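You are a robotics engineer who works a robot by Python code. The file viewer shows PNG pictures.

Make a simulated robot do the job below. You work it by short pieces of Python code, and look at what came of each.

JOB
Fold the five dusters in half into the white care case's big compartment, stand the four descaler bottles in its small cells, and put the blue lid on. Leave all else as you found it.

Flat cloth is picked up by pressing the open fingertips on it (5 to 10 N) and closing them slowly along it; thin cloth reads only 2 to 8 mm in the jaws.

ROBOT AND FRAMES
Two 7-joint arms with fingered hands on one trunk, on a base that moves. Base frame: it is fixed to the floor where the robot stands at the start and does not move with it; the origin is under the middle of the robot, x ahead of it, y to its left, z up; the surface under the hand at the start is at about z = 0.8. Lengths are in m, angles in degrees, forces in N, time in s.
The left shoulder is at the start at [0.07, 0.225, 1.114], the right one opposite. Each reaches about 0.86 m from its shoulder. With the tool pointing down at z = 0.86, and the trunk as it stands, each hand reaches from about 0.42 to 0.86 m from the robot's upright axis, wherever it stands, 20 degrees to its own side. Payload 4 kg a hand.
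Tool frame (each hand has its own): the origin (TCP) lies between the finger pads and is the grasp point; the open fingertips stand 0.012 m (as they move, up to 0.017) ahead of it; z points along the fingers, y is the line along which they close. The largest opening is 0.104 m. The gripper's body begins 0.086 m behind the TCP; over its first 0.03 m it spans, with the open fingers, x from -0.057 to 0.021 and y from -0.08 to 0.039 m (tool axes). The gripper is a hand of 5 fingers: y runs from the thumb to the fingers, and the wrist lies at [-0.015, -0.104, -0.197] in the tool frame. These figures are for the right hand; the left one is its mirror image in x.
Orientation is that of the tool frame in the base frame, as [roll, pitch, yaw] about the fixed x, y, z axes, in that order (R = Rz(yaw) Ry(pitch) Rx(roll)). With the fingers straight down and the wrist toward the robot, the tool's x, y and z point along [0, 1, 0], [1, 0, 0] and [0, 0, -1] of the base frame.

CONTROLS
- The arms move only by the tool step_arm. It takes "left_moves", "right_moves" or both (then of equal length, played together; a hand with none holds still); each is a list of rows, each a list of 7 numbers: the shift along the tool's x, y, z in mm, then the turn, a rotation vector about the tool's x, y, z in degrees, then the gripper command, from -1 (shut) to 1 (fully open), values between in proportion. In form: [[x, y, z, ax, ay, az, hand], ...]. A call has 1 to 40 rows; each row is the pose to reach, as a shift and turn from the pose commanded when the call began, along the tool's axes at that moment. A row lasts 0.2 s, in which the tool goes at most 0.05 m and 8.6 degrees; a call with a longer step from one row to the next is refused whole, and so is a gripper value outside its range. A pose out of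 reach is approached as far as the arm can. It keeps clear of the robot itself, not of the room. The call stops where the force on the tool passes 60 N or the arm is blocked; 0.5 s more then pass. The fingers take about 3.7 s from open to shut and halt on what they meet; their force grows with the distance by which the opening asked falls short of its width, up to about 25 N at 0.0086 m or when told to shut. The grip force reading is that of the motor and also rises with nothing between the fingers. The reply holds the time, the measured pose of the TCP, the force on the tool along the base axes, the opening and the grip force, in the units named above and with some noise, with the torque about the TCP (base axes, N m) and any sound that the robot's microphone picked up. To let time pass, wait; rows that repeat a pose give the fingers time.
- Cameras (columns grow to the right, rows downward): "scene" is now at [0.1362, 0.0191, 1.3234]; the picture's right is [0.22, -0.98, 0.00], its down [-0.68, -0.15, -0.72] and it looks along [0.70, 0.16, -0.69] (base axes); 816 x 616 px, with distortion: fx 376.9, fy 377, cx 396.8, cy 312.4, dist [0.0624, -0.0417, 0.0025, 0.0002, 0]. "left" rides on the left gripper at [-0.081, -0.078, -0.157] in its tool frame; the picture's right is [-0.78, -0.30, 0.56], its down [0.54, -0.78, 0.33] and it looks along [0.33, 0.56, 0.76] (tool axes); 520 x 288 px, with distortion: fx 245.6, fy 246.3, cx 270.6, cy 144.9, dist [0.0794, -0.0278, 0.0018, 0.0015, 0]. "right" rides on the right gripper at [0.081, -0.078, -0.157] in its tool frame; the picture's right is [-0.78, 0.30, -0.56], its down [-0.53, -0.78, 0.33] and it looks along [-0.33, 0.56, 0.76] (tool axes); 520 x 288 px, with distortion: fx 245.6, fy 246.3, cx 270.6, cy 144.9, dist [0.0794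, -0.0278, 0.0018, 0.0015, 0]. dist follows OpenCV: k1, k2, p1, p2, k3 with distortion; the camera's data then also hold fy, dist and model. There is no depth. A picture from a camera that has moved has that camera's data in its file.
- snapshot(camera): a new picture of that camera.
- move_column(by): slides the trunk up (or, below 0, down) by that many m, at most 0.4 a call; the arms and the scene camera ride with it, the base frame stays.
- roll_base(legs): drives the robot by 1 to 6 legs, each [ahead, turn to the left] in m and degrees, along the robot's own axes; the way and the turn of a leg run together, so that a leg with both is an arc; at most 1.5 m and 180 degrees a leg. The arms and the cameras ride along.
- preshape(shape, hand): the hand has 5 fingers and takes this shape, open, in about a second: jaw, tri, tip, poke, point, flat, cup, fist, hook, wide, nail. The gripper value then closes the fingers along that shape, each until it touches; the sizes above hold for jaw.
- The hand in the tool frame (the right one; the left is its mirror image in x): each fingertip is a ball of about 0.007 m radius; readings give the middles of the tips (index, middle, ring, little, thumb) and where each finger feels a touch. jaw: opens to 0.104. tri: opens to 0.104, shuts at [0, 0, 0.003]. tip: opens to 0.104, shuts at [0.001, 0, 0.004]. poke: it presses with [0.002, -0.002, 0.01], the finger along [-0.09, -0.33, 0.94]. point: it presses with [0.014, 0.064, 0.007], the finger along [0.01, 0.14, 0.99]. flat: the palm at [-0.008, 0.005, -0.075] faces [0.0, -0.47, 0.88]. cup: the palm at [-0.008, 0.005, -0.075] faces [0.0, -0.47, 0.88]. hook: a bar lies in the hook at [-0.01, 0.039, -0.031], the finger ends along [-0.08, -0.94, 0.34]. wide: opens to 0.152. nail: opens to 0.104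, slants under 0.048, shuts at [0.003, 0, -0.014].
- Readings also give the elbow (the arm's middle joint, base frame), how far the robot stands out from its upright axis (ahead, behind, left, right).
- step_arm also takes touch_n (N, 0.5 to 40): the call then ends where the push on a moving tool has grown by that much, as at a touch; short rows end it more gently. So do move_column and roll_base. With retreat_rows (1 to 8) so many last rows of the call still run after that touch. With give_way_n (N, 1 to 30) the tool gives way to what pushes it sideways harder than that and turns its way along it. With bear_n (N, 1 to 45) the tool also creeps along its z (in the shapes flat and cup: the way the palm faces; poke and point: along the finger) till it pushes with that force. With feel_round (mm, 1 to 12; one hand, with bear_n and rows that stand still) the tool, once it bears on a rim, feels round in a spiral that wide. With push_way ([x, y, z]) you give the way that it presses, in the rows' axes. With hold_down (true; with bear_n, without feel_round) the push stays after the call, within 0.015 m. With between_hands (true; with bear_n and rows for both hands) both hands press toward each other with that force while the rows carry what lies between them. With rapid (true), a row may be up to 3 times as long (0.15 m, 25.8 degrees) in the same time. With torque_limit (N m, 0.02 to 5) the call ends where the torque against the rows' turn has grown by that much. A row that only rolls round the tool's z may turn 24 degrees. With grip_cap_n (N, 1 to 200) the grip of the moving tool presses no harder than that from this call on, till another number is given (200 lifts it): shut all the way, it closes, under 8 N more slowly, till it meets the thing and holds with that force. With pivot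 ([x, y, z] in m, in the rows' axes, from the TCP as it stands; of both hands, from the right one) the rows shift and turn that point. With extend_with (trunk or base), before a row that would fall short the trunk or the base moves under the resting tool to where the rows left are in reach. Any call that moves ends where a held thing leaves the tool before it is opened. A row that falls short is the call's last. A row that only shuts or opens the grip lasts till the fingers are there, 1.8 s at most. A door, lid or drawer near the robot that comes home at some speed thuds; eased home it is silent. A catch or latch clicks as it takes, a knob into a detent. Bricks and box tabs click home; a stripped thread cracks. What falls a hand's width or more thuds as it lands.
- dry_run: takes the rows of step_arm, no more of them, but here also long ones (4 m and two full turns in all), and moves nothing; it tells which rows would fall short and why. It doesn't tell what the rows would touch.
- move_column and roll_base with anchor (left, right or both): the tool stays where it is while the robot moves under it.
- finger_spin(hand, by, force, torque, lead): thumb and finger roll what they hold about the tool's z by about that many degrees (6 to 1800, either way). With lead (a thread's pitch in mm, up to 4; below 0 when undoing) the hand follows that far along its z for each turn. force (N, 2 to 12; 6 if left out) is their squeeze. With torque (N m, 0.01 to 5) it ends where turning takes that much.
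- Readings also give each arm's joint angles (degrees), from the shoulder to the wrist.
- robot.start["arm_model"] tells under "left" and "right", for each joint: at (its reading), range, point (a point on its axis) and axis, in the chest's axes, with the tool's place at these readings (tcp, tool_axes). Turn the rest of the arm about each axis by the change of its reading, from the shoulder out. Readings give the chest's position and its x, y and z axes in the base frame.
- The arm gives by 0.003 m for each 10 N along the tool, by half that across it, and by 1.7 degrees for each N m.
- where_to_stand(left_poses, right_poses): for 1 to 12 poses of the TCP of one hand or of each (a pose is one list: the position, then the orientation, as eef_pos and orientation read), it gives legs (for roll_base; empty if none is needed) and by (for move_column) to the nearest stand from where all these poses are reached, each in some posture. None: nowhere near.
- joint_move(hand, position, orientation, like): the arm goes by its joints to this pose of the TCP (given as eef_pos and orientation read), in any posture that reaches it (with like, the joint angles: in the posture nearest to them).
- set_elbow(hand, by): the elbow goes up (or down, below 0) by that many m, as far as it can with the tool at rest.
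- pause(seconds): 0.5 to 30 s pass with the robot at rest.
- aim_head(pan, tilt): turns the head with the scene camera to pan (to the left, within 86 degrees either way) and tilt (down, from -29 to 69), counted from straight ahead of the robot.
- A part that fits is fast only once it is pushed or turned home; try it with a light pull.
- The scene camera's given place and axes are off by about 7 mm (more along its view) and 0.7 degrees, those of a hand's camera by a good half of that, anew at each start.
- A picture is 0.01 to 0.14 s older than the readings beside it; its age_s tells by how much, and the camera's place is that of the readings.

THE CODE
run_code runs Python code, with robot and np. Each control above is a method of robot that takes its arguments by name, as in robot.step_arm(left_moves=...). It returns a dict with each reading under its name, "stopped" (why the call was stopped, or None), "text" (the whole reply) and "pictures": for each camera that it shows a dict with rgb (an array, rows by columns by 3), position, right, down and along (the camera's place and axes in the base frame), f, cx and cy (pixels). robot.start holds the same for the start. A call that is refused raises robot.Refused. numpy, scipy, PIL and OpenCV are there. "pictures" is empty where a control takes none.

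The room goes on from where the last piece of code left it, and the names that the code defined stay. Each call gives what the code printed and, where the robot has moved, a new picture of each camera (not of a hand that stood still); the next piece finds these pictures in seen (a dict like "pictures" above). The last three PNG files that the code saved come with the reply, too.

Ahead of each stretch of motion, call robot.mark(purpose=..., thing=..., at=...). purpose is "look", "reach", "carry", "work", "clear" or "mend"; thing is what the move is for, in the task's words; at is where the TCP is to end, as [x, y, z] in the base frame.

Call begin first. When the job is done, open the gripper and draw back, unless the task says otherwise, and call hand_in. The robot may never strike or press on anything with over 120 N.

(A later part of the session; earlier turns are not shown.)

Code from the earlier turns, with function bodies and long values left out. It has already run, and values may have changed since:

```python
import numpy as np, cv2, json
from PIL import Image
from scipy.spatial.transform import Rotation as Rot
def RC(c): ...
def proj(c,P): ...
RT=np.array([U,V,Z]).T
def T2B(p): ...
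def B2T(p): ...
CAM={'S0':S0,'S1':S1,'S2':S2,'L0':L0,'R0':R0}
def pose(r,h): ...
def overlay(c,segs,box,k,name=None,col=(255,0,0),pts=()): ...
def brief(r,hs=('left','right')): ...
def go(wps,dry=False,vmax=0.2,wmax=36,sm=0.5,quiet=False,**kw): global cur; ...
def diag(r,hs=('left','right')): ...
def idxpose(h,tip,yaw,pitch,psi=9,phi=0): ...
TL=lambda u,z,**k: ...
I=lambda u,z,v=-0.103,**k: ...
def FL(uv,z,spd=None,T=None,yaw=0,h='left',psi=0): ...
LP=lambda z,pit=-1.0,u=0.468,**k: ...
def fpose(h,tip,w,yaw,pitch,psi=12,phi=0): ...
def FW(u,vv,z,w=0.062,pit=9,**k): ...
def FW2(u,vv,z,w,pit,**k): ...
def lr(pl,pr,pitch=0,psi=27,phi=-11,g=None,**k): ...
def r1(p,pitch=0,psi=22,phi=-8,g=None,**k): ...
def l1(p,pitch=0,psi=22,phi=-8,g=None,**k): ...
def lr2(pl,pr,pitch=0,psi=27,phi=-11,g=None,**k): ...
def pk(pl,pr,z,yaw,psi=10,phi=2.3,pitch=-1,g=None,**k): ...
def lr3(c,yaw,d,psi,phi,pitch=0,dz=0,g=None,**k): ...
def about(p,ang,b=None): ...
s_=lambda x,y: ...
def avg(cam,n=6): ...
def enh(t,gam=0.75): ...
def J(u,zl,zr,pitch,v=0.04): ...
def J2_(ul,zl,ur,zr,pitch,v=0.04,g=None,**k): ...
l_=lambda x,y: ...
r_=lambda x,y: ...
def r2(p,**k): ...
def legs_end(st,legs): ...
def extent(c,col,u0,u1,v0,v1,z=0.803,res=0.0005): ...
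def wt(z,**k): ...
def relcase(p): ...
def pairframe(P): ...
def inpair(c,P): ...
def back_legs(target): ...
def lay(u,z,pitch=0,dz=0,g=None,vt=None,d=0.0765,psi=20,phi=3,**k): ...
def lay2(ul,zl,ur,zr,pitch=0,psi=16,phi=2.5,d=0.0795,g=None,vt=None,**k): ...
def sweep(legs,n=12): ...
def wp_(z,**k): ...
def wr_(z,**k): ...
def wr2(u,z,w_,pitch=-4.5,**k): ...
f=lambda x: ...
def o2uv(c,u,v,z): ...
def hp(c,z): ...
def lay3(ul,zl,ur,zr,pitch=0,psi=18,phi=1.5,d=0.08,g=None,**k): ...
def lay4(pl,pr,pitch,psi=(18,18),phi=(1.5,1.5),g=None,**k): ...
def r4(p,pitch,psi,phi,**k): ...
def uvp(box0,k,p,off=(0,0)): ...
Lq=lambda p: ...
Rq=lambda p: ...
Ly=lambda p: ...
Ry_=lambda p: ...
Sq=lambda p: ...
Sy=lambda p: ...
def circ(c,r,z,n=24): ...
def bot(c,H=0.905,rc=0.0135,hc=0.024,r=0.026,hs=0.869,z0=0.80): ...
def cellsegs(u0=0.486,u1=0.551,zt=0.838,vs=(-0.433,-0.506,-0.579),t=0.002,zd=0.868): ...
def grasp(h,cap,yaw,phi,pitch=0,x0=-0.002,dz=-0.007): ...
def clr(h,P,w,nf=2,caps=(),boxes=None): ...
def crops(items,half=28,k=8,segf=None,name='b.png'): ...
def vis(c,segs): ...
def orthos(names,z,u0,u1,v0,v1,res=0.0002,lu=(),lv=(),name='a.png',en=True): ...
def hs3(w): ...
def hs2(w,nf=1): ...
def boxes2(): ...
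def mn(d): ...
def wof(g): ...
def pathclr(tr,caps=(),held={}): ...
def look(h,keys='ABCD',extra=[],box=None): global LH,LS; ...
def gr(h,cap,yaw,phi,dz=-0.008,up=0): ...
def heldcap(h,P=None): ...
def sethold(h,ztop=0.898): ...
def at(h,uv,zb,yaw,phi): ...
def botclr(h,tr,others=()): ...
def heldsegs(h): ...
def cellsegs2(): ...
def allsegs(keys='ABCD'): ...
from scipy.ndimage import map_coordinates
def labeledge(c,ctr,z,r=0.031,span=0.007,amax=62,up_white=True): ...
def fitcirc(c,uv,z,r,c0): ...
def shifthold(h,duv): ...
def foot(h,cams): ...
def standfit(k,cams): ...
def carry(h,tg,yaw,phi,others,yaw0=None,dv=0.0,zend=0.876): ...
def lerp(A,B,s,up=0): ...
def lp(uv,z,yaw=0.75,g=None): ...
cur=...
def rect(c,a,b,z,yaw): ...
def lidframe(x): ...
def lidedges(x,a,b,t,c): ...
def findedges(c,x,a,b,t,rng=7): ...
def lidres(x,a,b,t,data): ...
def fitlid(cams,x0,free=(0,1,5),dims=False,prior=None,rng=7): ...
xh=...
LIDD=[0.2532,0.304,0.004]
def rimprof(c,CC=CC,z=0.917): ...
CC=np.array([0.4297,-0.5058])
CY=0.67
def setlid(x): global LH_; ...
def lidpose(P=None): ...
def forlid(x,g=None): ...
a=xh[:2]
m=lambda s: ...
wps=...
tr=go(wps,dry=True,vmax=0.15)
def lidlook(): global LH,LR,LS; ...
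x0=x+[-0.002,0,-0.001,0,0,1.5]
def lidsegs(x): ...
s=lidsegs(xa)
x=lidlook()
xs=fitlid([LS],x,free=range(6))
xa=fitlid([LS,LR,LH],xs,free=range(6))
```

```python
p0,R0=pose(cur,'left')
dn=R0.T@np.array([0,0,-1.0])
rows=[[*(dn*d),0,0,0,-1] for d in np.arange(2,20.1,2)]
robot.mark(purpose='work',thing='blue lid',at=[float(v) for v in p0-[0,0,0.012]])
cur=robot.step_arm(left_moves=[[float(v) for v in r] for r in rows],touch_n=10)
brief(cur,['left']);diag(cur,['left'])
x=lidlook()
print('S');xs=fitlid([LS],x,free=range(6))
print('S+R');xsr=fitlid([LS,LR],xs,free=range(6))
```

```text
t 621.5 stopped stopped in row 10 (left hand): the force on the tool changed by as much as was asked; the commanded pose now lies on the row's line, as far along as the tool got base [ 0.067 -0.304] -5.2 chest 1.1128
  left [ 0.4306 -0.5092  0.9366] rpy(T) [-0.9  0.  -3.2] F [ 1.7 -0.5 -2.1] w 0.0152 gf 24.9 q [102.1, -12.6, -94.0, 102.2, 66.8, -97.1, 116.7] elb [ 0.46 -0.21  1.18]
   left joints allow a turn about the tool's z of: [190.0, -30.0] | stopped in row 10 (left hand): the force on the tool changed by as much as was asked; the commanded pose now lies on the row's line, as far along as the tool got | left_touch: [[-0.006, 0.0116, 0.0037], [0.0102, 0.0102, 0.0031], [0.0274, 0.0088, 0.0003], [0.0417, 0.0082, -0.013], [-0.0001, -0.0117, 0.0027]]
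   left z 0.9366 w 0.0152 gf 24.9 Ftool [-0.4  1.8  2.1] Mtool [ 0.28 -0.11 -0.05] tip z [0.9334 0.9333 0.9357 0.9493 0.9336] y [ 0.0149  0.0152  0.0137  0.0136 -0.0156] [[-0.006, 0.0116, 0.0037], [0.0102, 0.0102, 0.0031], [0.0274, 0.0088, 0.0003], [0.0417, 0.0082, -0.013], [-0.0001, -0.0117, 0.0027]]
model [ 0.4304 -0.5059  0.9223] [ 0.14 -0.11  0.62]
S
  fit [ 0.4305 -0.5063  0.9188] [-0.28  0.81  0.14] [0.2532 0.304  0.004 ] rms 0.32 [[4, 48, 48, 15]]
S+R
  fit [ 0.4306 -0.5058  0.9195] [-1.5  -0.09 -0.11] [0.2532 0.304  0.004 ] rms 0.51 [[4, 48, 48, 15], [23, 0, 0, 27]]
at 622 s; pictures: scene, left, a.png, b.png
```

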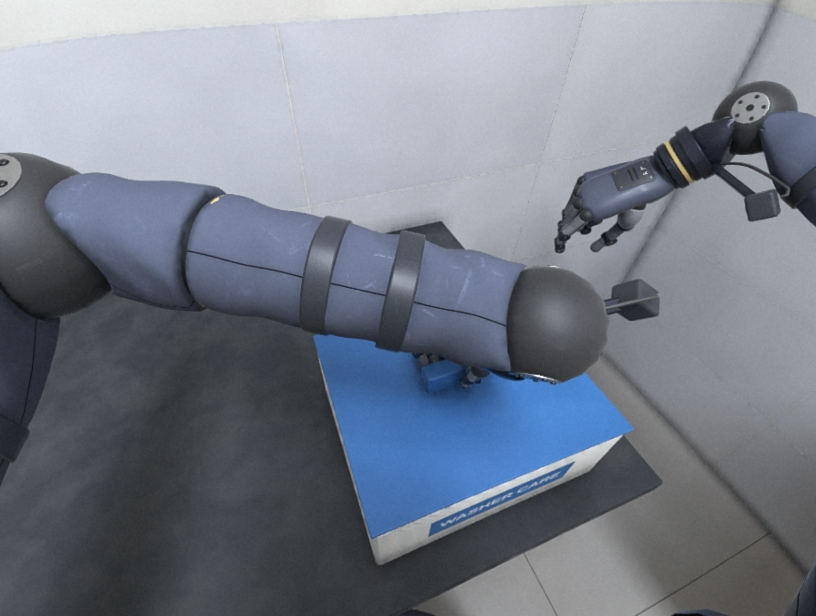

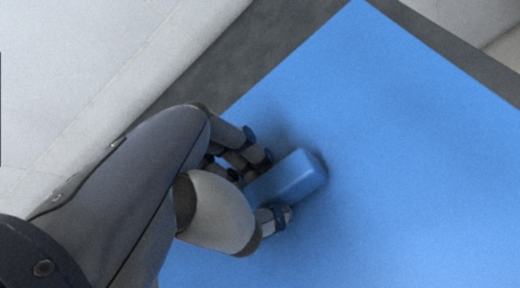

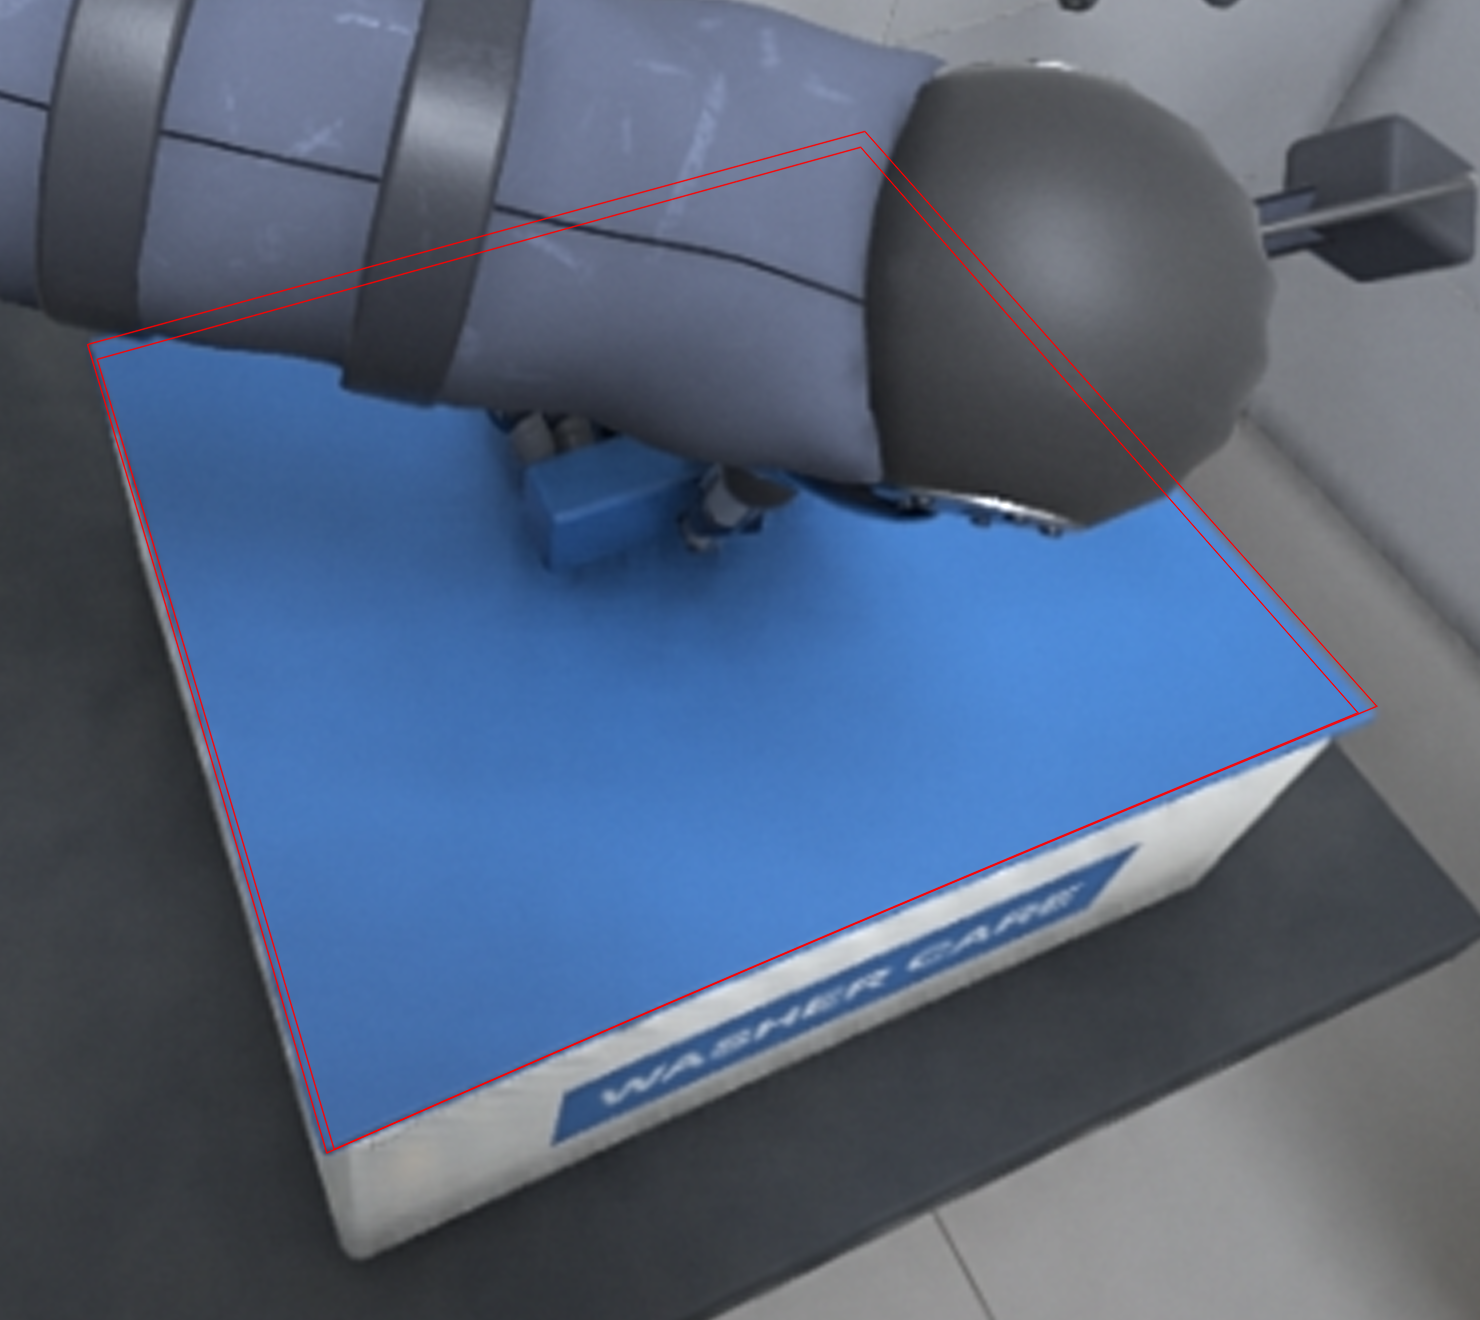

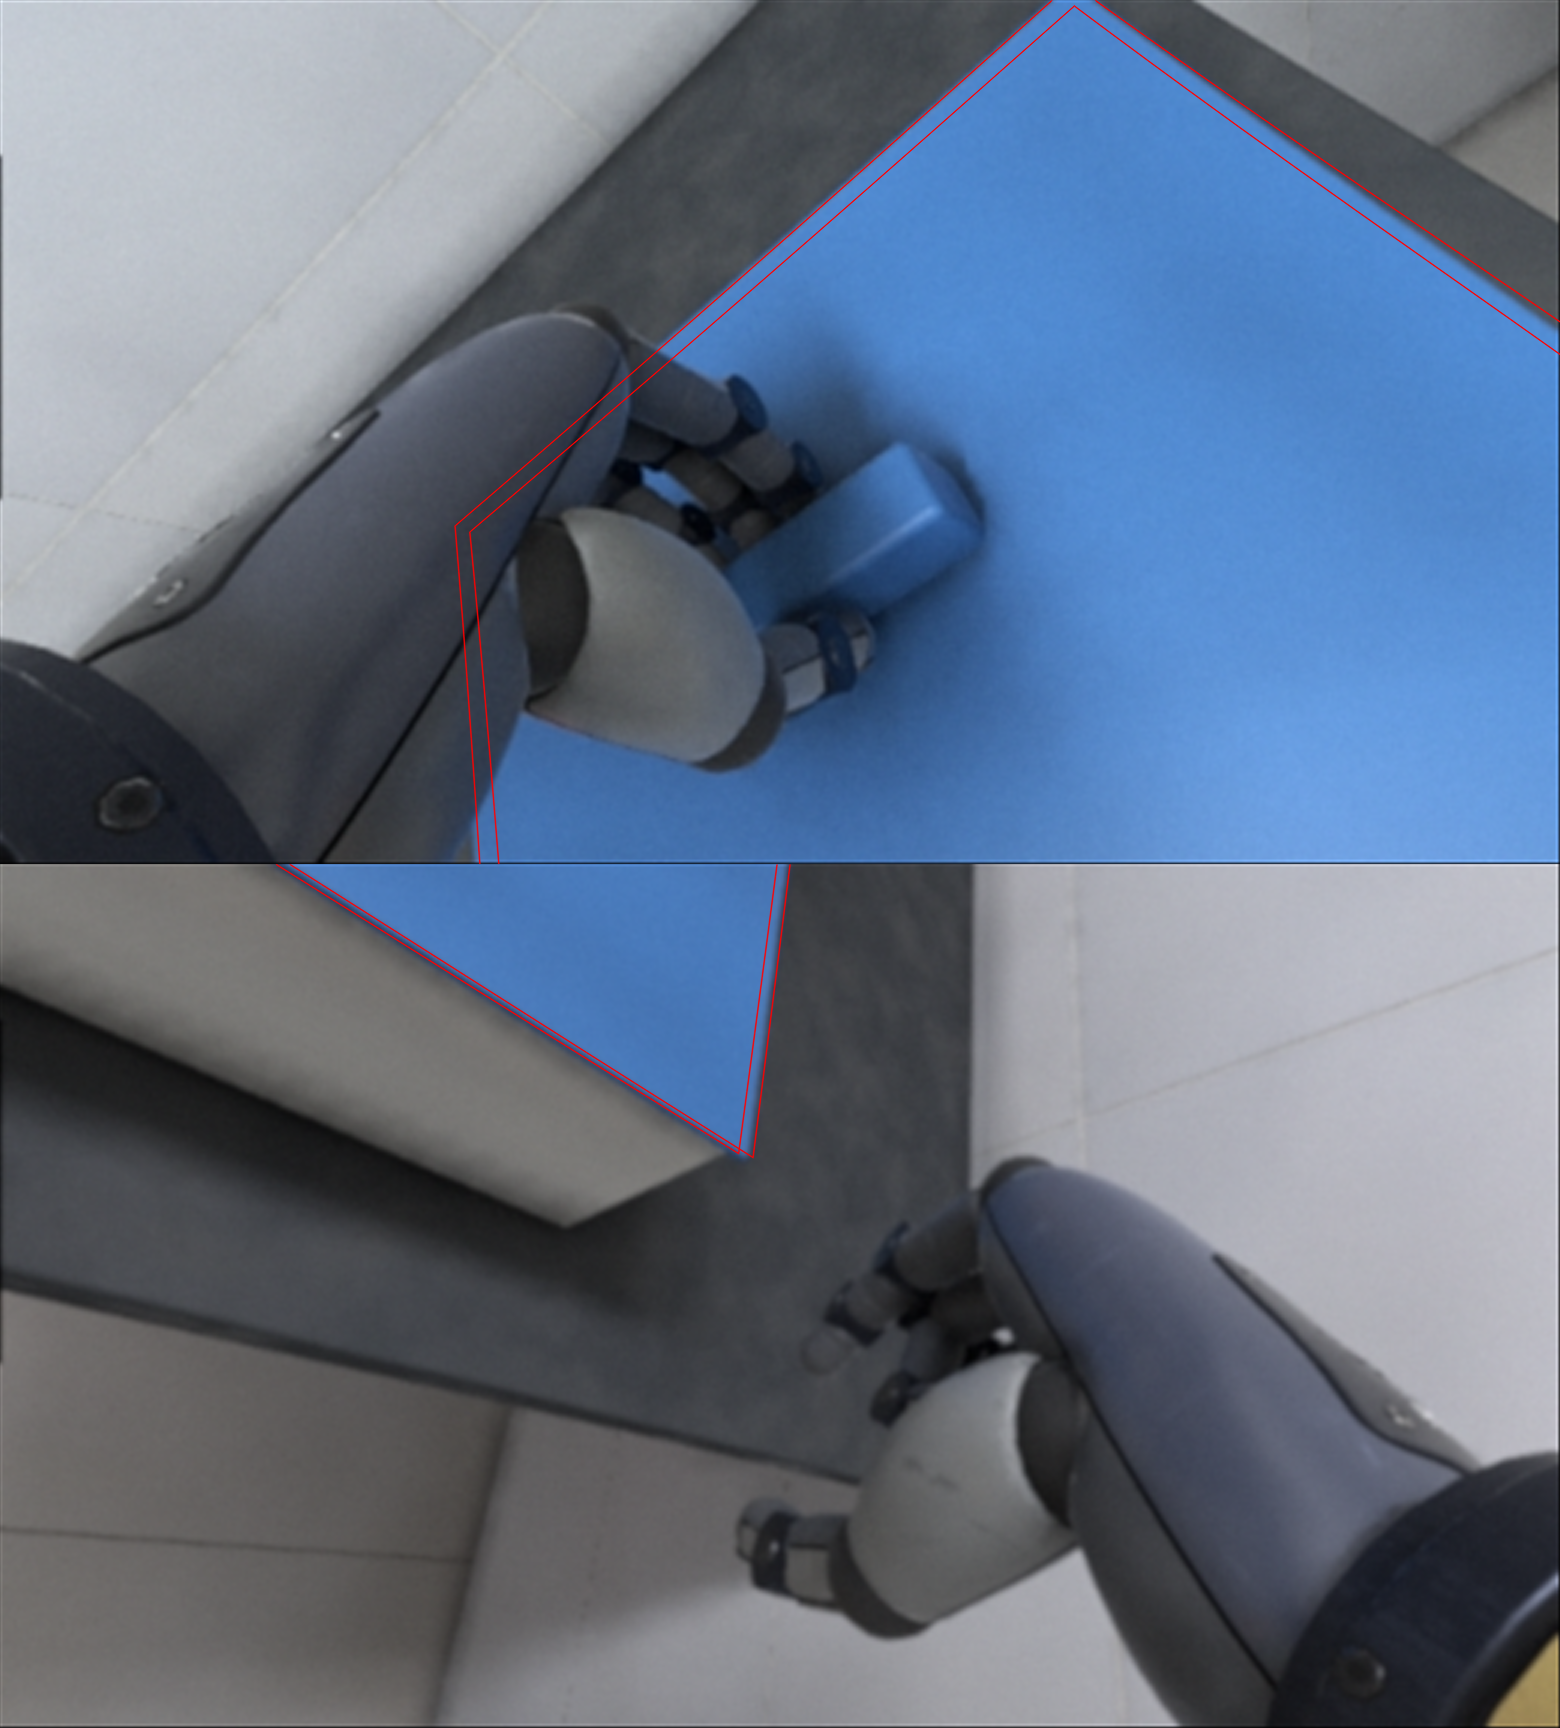

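```python
CAM['Sm']=LS;CAM['Lm']=LH;CAM['Rm']=LR;zb4=pose(cur,'left')[0][2]
cur=robot.step_arm(left_moves=[[0,0,0,0,0,0,-1]]*8,bear_n=35)
brief(cur,['left']);diag(cur,['left'])
x=lidlook()
print('S');xs=fitlid([LS],np.r_[CC,0.921,0,0,CY],free=range(6))
print('S+R');xsr=fitlid([LS,LR],xs,free=range(6))
d=[np.abs(a['rgb'].astype(int)-b['rgb'].astype(int)).clip(0,63).astype(np.uint8)*4 for a,b in((LS,CAM['Sm']),(LR,CAM['Rm']),(LH,CAM['Lm']))]
Image.fromarray(np.vstack([d[0][250:600,200:720],d[1],d[2]])).resize((1040,1852)).save('c.png')
```

```text
t 623.3 stopped None base [ 0.067 -0.304] -5.2 chest 1.113
  left [ 0.4303 -0.5092  0.934 ] rpy(T) [-1.3 -0.7 -3.4] F [ 0.2  0.3 30.9] w 0.0184 gf 24.6 q [101.6, -12.7, -94.5, 102.3, 65.5, -96.9, 116.9] elb [ 0.46 -0.21  1.18]
   left joints allow a turn about the tool's z of: [190.0, -30.0] | left_touch: [[-0.0045, 0.0115, 0.0033], [0.0108, 0.0107, 0.0028], [0.0275, 0.0084, -0.001], [0.0421, 0.008, -0.0121], [-0.0013, -0.0113, 0.0019]]
   left z 0.9340 w 0.0184 gf 24.6 Ftool [ -0.3   0.6 -30.9] Mtool [0.13 0.34 0.17] tip z [0.9308 0.9309 0.9348 0.9466 0.9319] y [ 0.0142  0.0153  0.0144  0.0136 -0.0152] [[-0.0045, 0.0115, 0.0033], [0.0108, 0.0107, 0.0028], [0.0275, 0.0084, -0.001], [0.0421, 0.008, -0.0121], [-0.0013, -0.0113, 0.0019]]
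model [ 0.4302 -0.506   0.9197] [-0.31 -0.78  0.44]
S
  fit [ 0.4307 -0.5064  0.9143] [-0.7   2.78 -0.05] [0.2532 0.304  0.004 ] rms 0.24 [[3, 48, 48, 14]]
S+R
  fit [ 0.4307 -0.5065  0.9139] [-0.72  3.02 -0.06] [0.2532 0.304  0.004 ] rms 0.37 [[4, 48, 48, 14], [0, 0, 0, 0]]
at 623 s; pictures: scene, left, a.png, b.png, c.png
```

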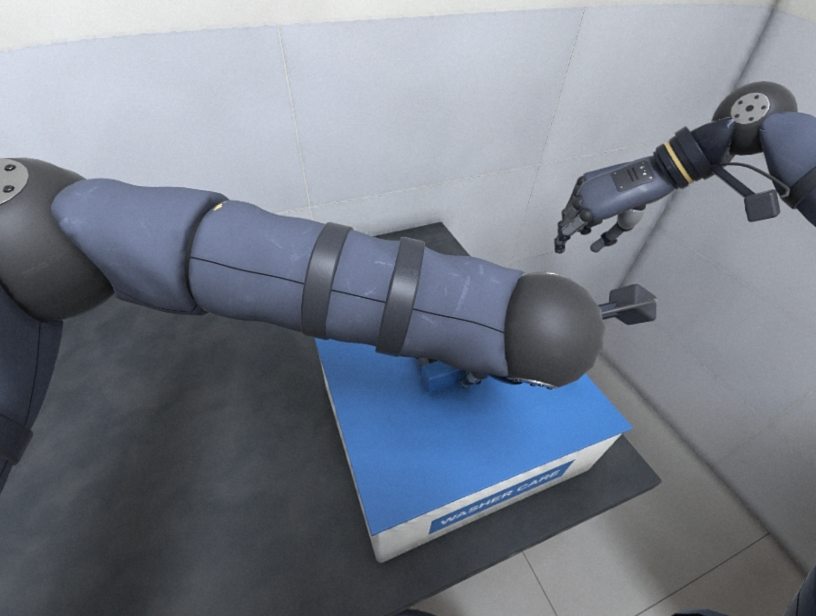

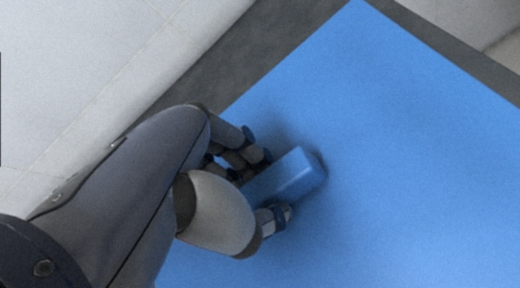

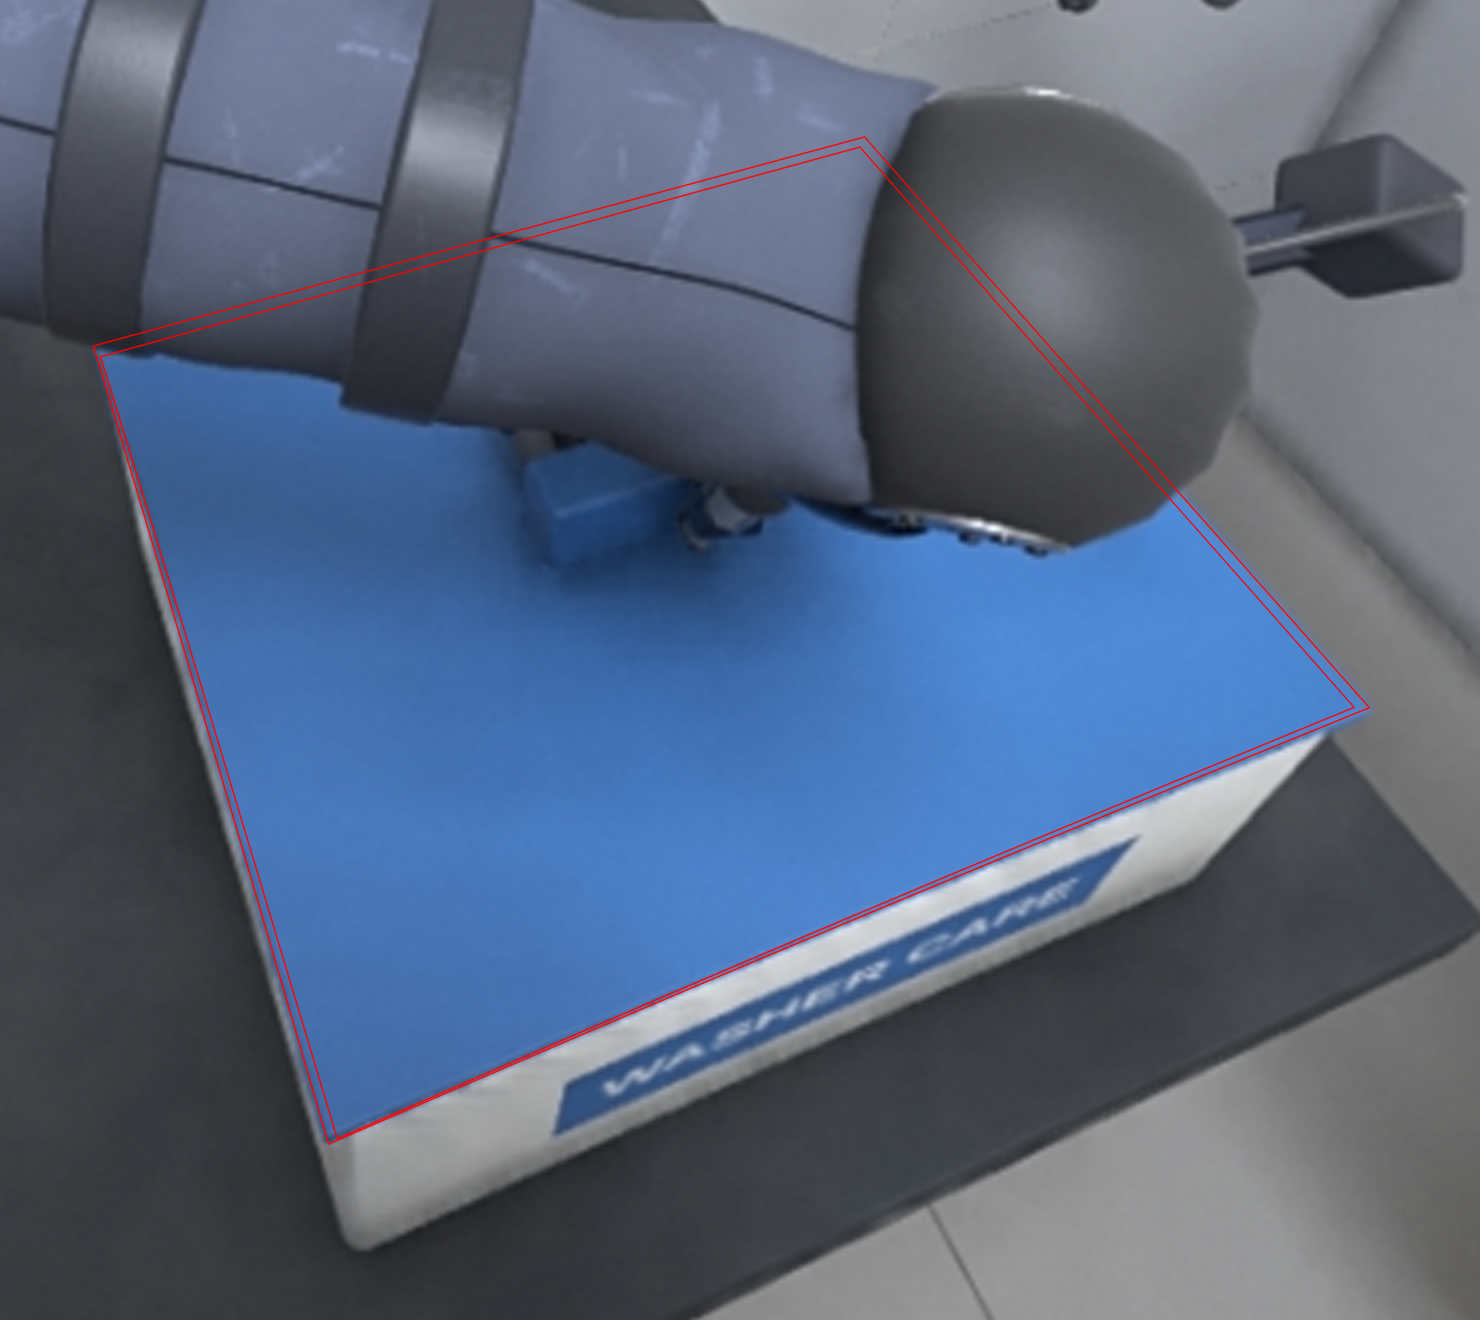

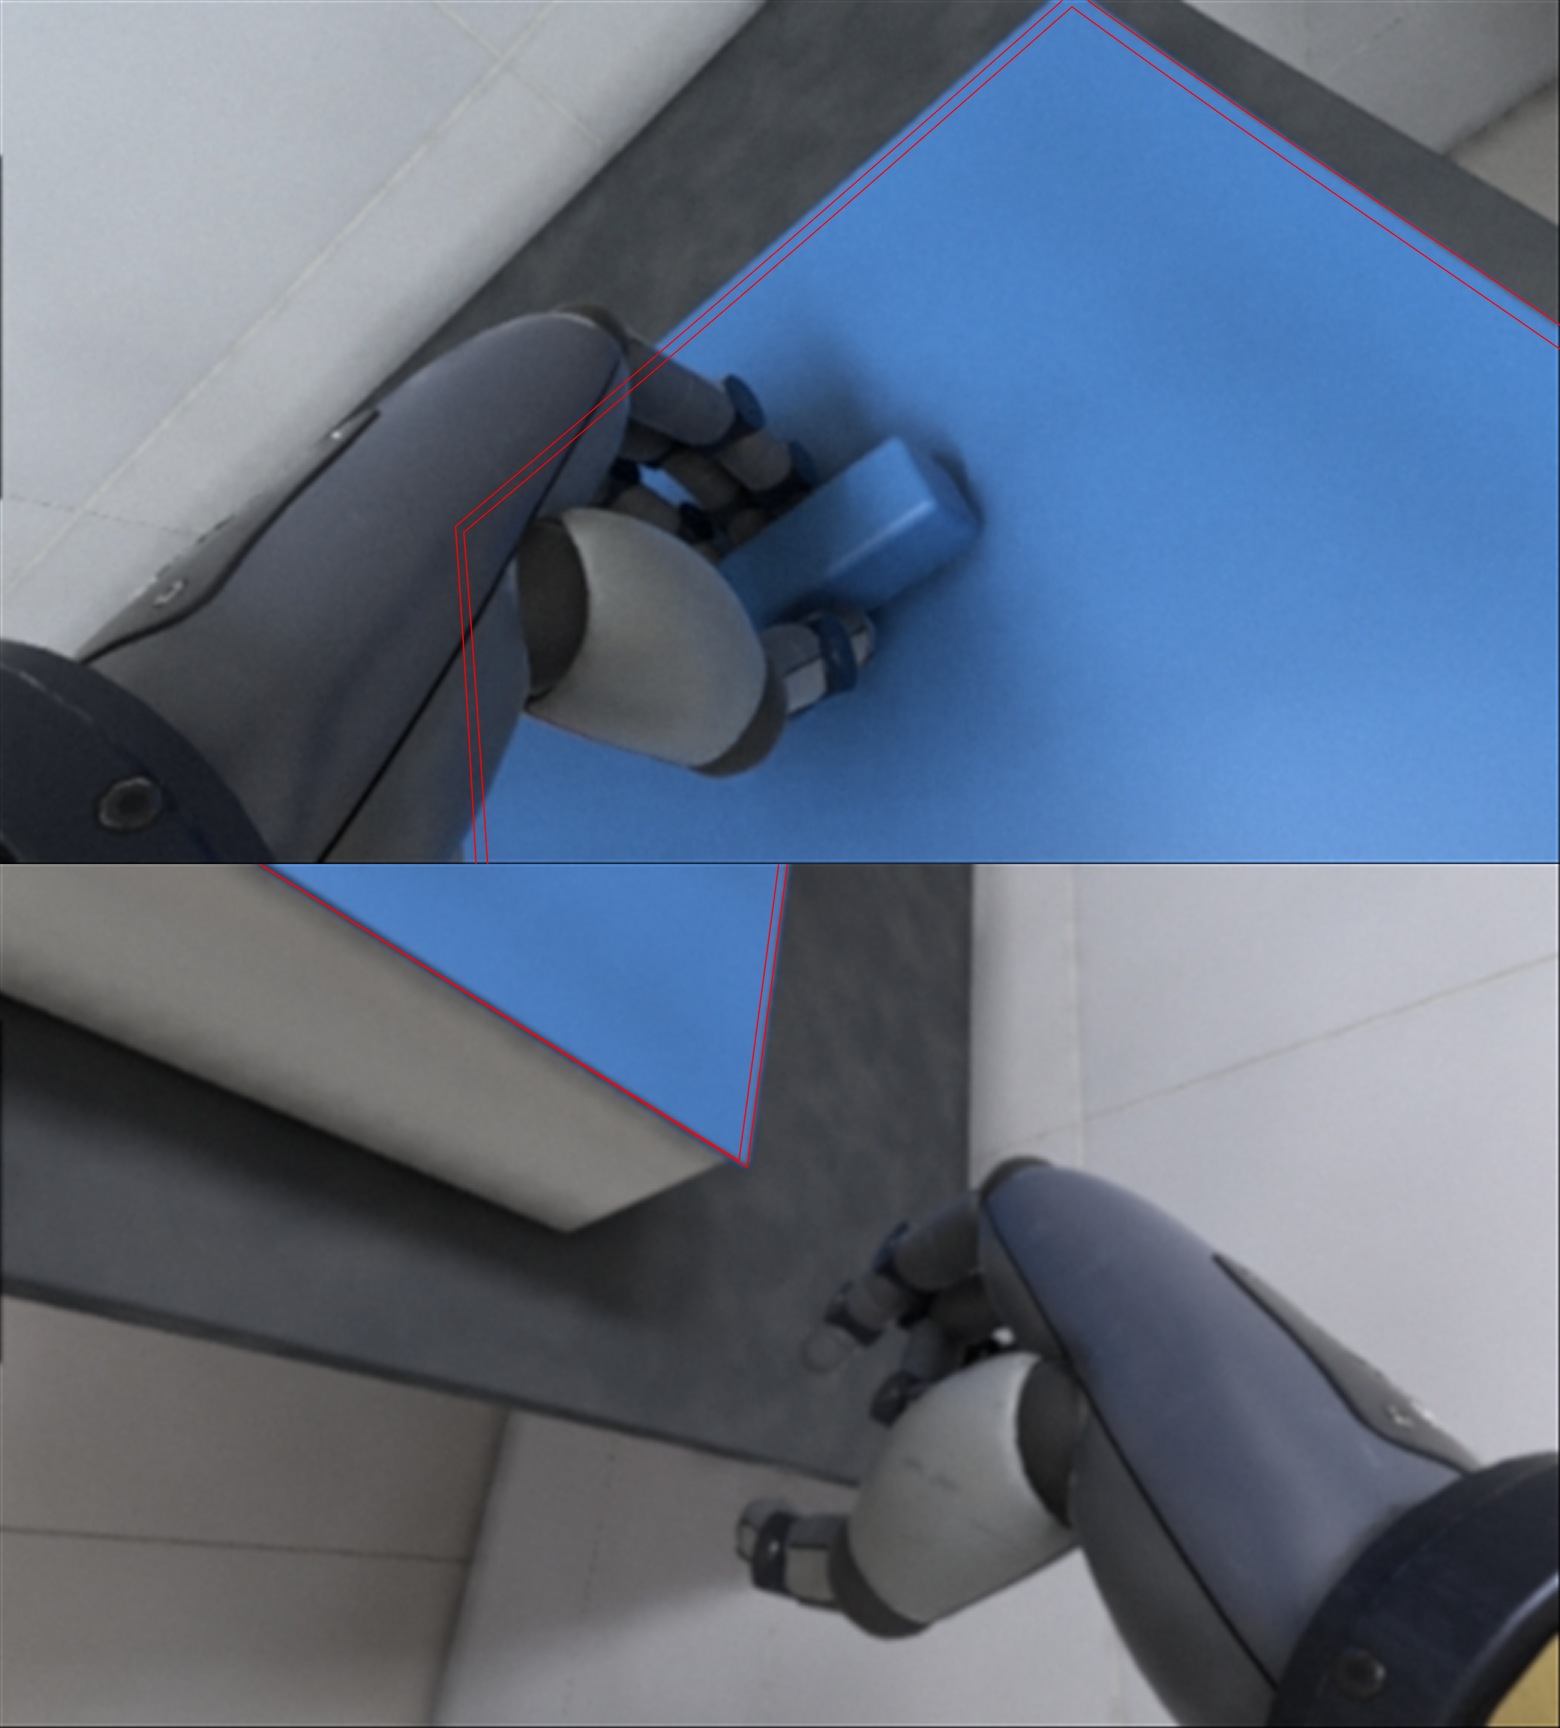

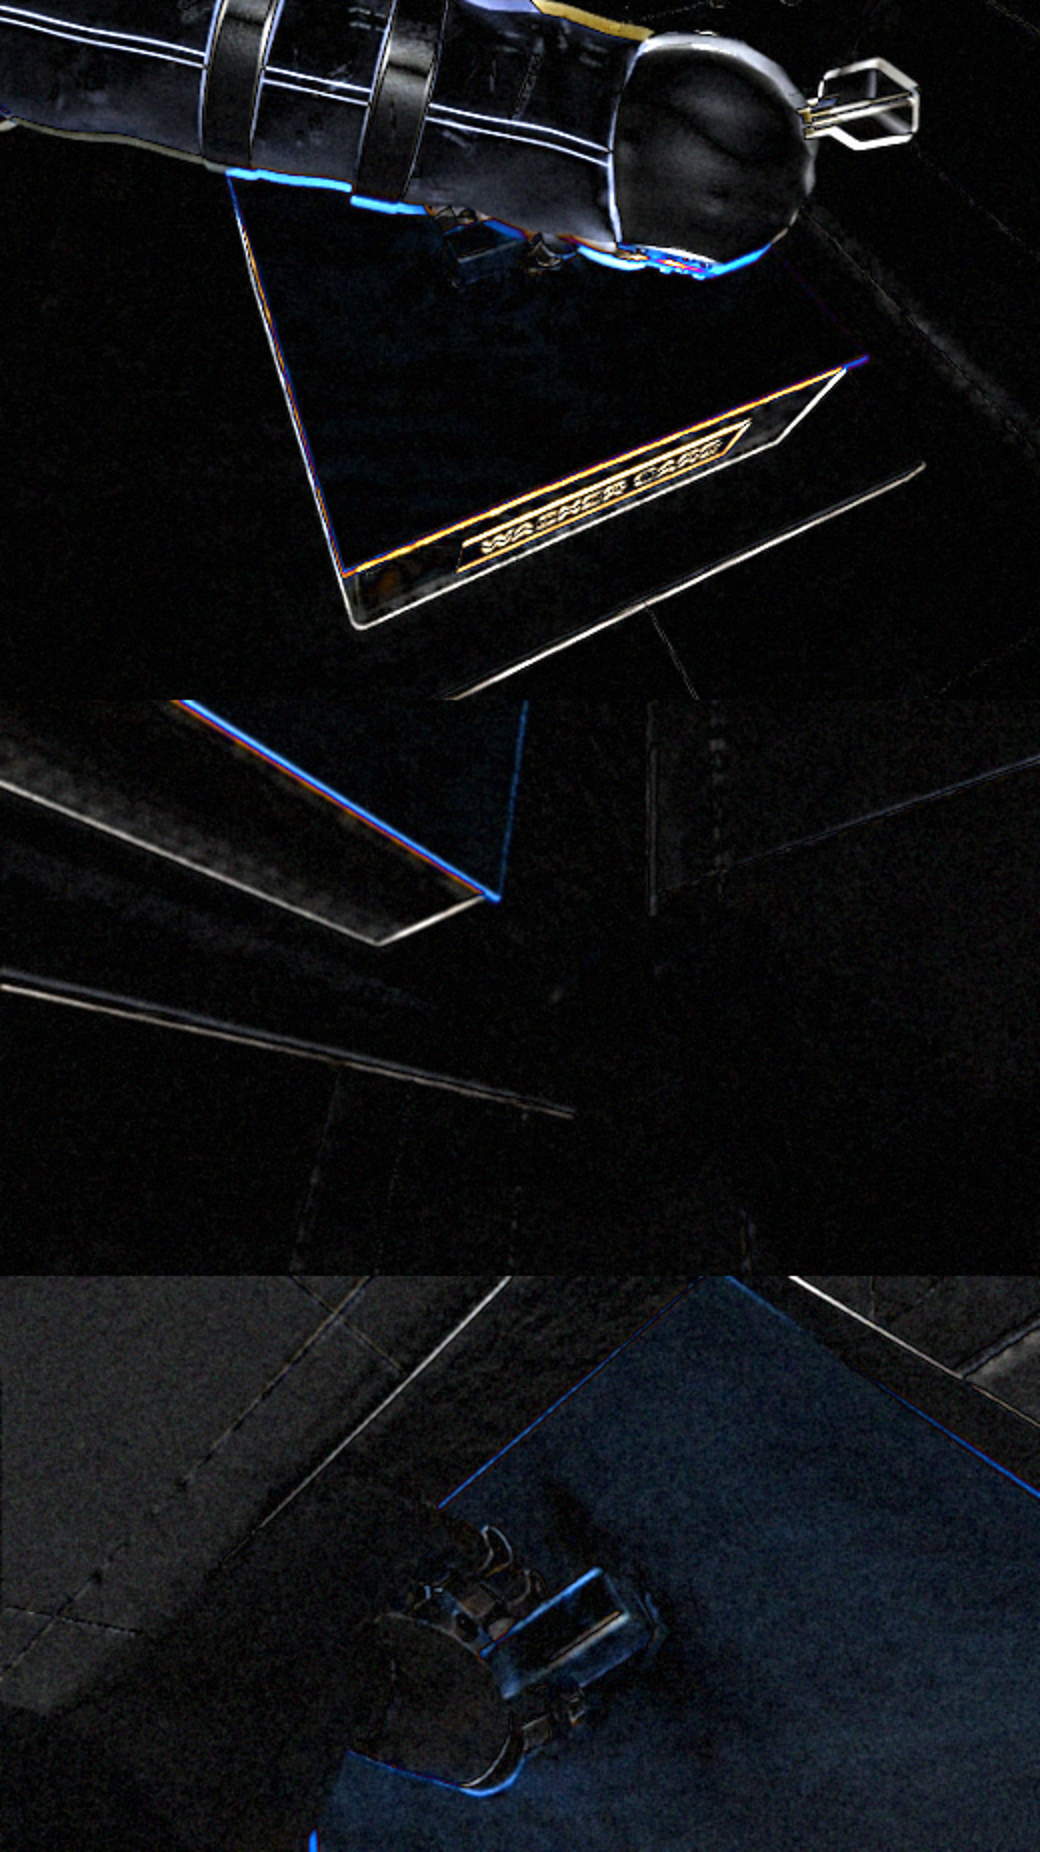

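```python
def lidprof(c,x,k,s0=0.1,s1=0.9):
    o,R=lidframe(x);ax,sg=((0,1),(0,-1),(1,1),(1,-1))[k];h=(LIDD[0]/2,LIDD[1]/2);zs=np.arange(0.008,-0.0161,-0.0005);pr=[]
    for s in np.linspace(s0*2-1,s1*2-1,200):
        L=np.zeros((len(zs),3));L[:,ax]=sg*h[ax];L[:,1-ax]=s*h[1-ax];L[:,2]=zs
        P=o+L@R.T;Q=(P-c['position'])@RC(c)
        if Q[:,2].min()<0.03 or (Q[:,0]**2+Q[:,1]**2>2*Q[:,2]**2).any(): continue
        q=proj(c,P)
        if q.min()<2 or q[:,0].max()>c['rgb'].shape[1]-3 or q[:,1].max()>c['rgb'].shape[0]-3: continue
        v=np.array([map_coordinates(c['rgb'][...,j].astype(float),[q[:,1],q[:,0]],order=1) for j in range(3)]).T
        if v[0,2]-v[0,0]>70: pr.append(v)
    return zs,np.array(pr)
x0=np.array([0.7545,-0.2264,0.812,0,0,0.67]);out=[]
for n,k,xx in(('Lb7',3,x0),('Rb5',3,x0),('Rb6',3,x0),('Rb4',3,x0),('Lb8',1,x0),('Sb0',1,x0),('Rm',3,np.r_[CC,0.922,0,0,CY]),('Sm',1,np.r_[CC,0.922,0,0,CY])):
    zs,pr=lidprof(CAM[n],xx,k,0.03,0.97)
    if len(pr)<3: print(n,'none');continue
    m=np.median(pr,0);print(n,len(pr),'B',m[::2,2].round().astype(int).tolist());print('      R',m[::2,0].round().astype(int).tolist())
print((zs[::2]*1000).round().astype(int).tolist())
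c=CAM['Lb7'];overlay(c,[],(295,205,435,288),10,'a.png')
overlay(CAM['Rb5'],[],(215,90,305,150),14,'b.png')
```

```text
Lb7 114 B [166, 166, 165, 163, 158, 149, 134, 114, 92, 69, 49, 33, 23, 17, 16, 16, 19, 21, 26, 30, 34, 36, 39, 41, 42]
      R [65, 65, 65, 65, 64, 61, 55, 46, 35, 25, 16, 10, 8, 8, 10, 12, 14, 17, 21, 25, 28, 31, 33, 34, 36]
Rb5 87 B [160, 160, 160, 160, 159, 157, 152, 145, 135, 123, 109, 95, 80, 67, 54, 44, 36, 31, 28, 27, 28, 30, 32, 35, 38]
      R [63, 63, 63, 64, 64, 63, 62, 60, 56, 51, 45, 39, 32, 26, 21, 18, 16, 15, 16, 18, 21, 24, 28, 31, 33]
Rb6 69 B [154, 154, 154, 154, 153, 151, 147, 142, 133, 121, 106, 91, 75, 61, 48, 37, 30, 26, 24, 24, 25, 27, 31, 34, 37]
      R [60, 61, 61, 61, 61, 61, 60, 58, 54, 49, 43, 36, 29, 23, 18, 15, 13, 13, 14, 16, 19, 23, 26, 30, 33]
Rb4 164 B [149, 149, 150, 150, 150, 149, 148, 144, 137, 128, 116, 100, 83, 67, 52, 40, 30, 24, 21, 20, 22, 24, 27, 30, 34]
      R [59, 60, 60, 60, 60, 60, 60, 59, 57, 53, 47, 40, 32, 25, 18, 13, 11, 10, 11, 13, 15, 19, 22, 25, 28]
Lb8 57 B [167, 167, 166, 166, 165, 162, 157, 146, 128, 106, 83, 64, 49, 39, 34, 31, 31, 32, 34, 36, 38, 40, 42, 45, 47]
      R [65, 65, 65, 66, 67, 67, 66, 63, 54, 44, 33, 24, 20, 18, 19, 21, 24, 26, 29, 30, 33, 34, 37, 39, 41]
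Sb0 198 B [194, 194, 194, 194, 194, 193, 193, 190, 183, 167, 144, 117, 91, 71, 57, 50, 47, 46, 46, 47, 48, 50, 51, 53, 55]
      R [72, 72, 72, 72, 73, 75, 77, 79, 78, 73, 61, 46, 32, 24, 21, 23, 27, 31, 34, 37, 39, 41, 42, 44, 45]
Rm 107 B [186, 187, 187, 186, 187, 186, 184, 178, 167, 148, 127, 109, 100, 97, 96, 95, 95, 96, 98, 100, 102, 105, 107, 108, 110]
      R [74, 74, 74, 74, 74, 74, 75, 73, 69, 62, 56, 56, 64, 77, 86, 92, 95, 98, 101, 103, 106, 108, 111, 113, 114]
Sm 200 B [205, 205, 205, 204, 202, 199, 195, 191, 188, 187, 188, 189, 191, 194, 199, 205, 209, 213, 214, 214, 212, 211, 210, 209, 208]
      R [77, 78, 78, 79, 81, 84, 86, 91, 96, 104, 116, 133, 149, 157, 163, 167, 176, 185, 192, 196, 199, 200, 201, 201, 201]
[8, 7, 6, 5, 4, 3, 2, 1, 0, -1, -2, -3, -4, -5, -6, -7, -8, -9, -10, -11, -12, -13, -14, -15, -16]
at 623 s; pictures: a.png, b.png
```

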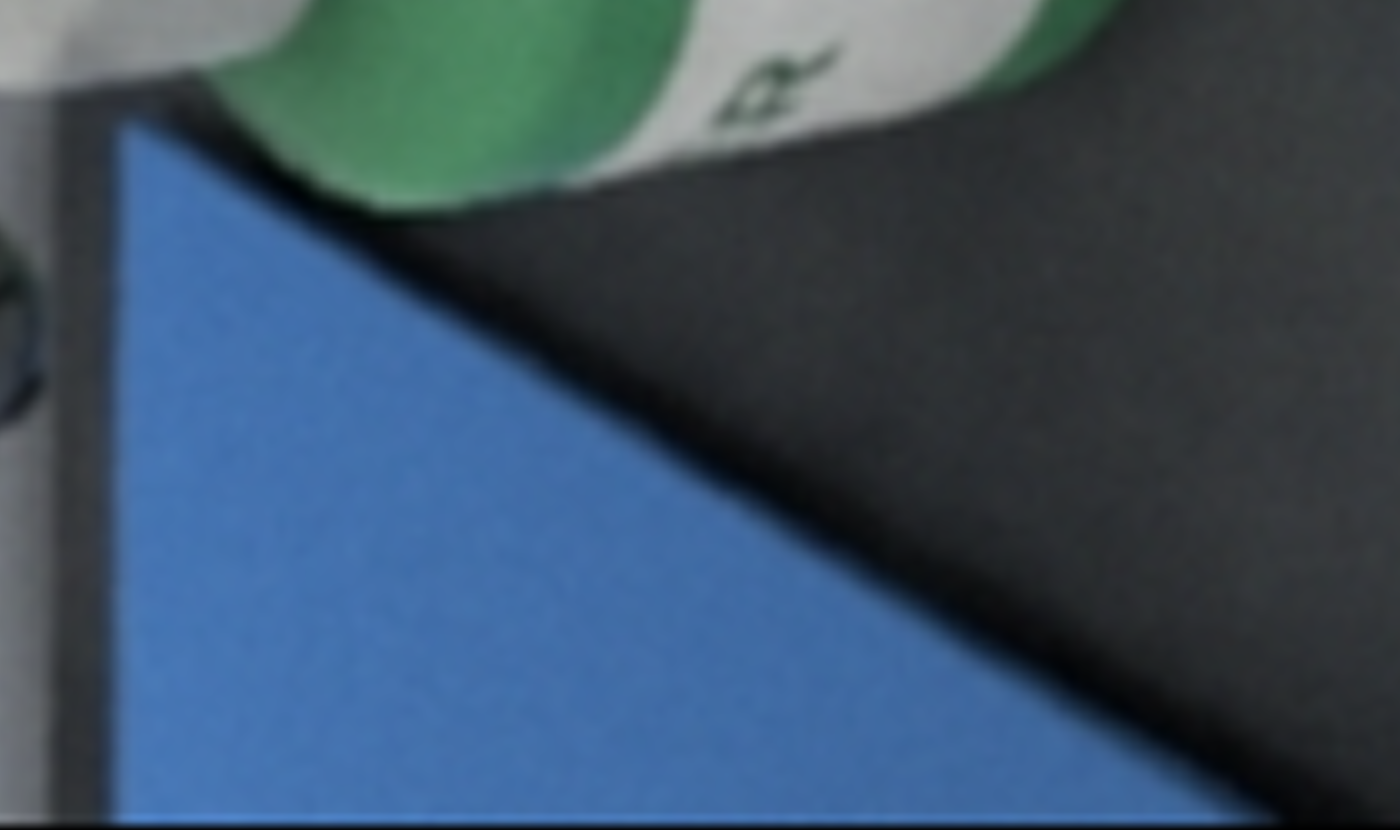

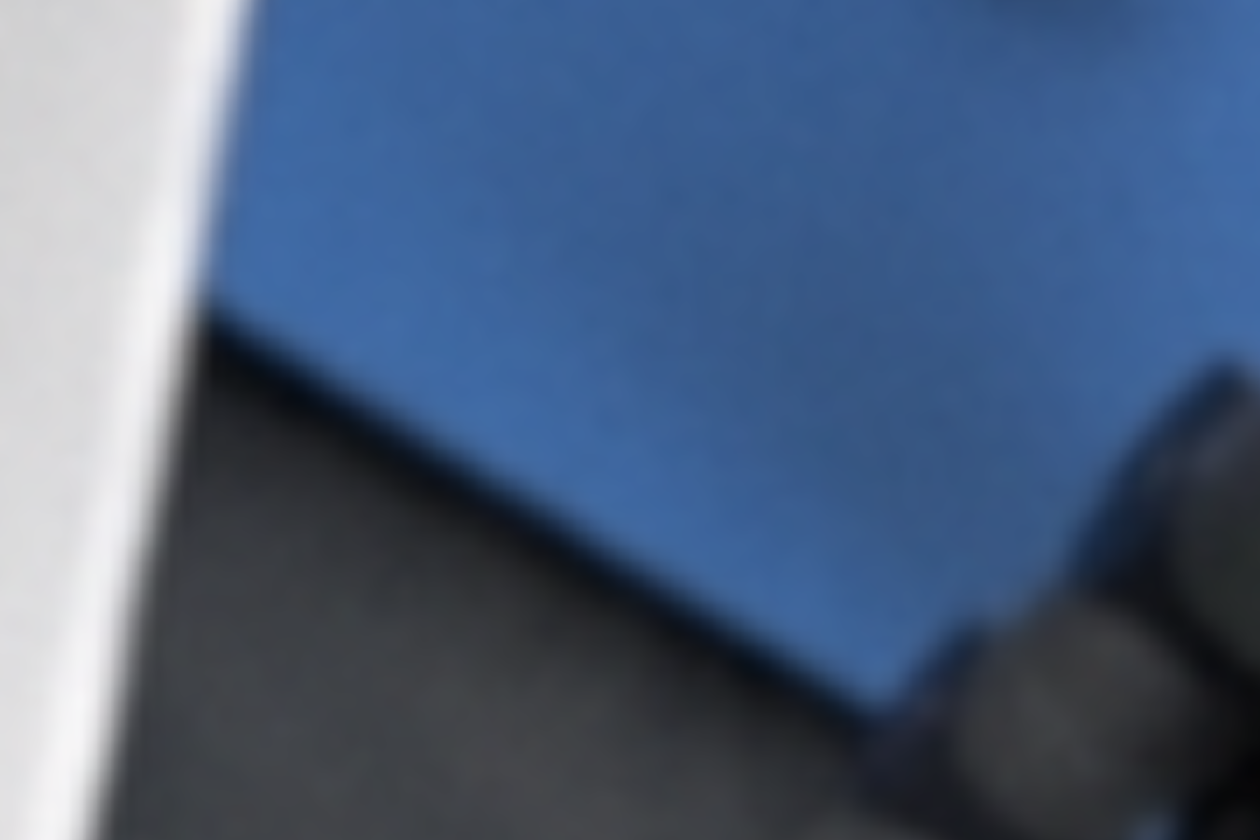

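```python
CAM['Sn']=LS;CAM['Ln']=LH;CAM['Rn']=LR
cur=robot.step_arm(left_moves=[[0,0,0,0,0,0,-1]]*6,bear_n=45)
brief(cur,['left']);diag(cur,['left'])
LS=avg('scene',6);LR=avg('right',4)
a=[overlay(c,[],(340,420,650,580),5) for c in(CAM['Sm'],LS)]
Image.fromarray(np.vstack(a)).save('a.png')
```

```text
t 624.7 stopped None base [ 0.067 -0.304] -5.2 chest 1.113
  left [ 0.4301 -0.5093  0.9327] rpy(T) [-1.8 -0.7 -3.5] F [-0.4  1.8 40.9] w 0.0188 gf 25.3 q [101.2, -12.5, -94.6, 102.5, 65.1, -96.5, 117.0] elb [ 0.46 -0.21  1.17]
   left joints allow a turn about the tool's z of: [190.0, -30.0] | left_touch: [[-0.0051, 0.0122, 0.0031], [0.0113, 0.0103, 0.002], [0.0285, 0.0087, -0.001], [0.0411, 0.0092, -0.013], [-0.0009, -0.0112, 0.0033]]
   left z 0.9327 w 0.0188 gf 25.3 Ftool [  0.4  -0.  -40.9] Mtool [0.12 0.24 0.16] tip z [0.9295 0.9305 0.9333 0.9449 0.9311] y [ 0.0142  0.0148  0.0144  0.0136 -0.015 ] [[-0.0051, 0.0122, 0.0031], [0.0113, 0.0103, 0.002], [0.0285, 0.0087, -0.001], [0.0411, 0.0092, -0.013], [-0.0009, -0.0112, 0.0033]]
at 625 s; pictures: scene, a.png
```

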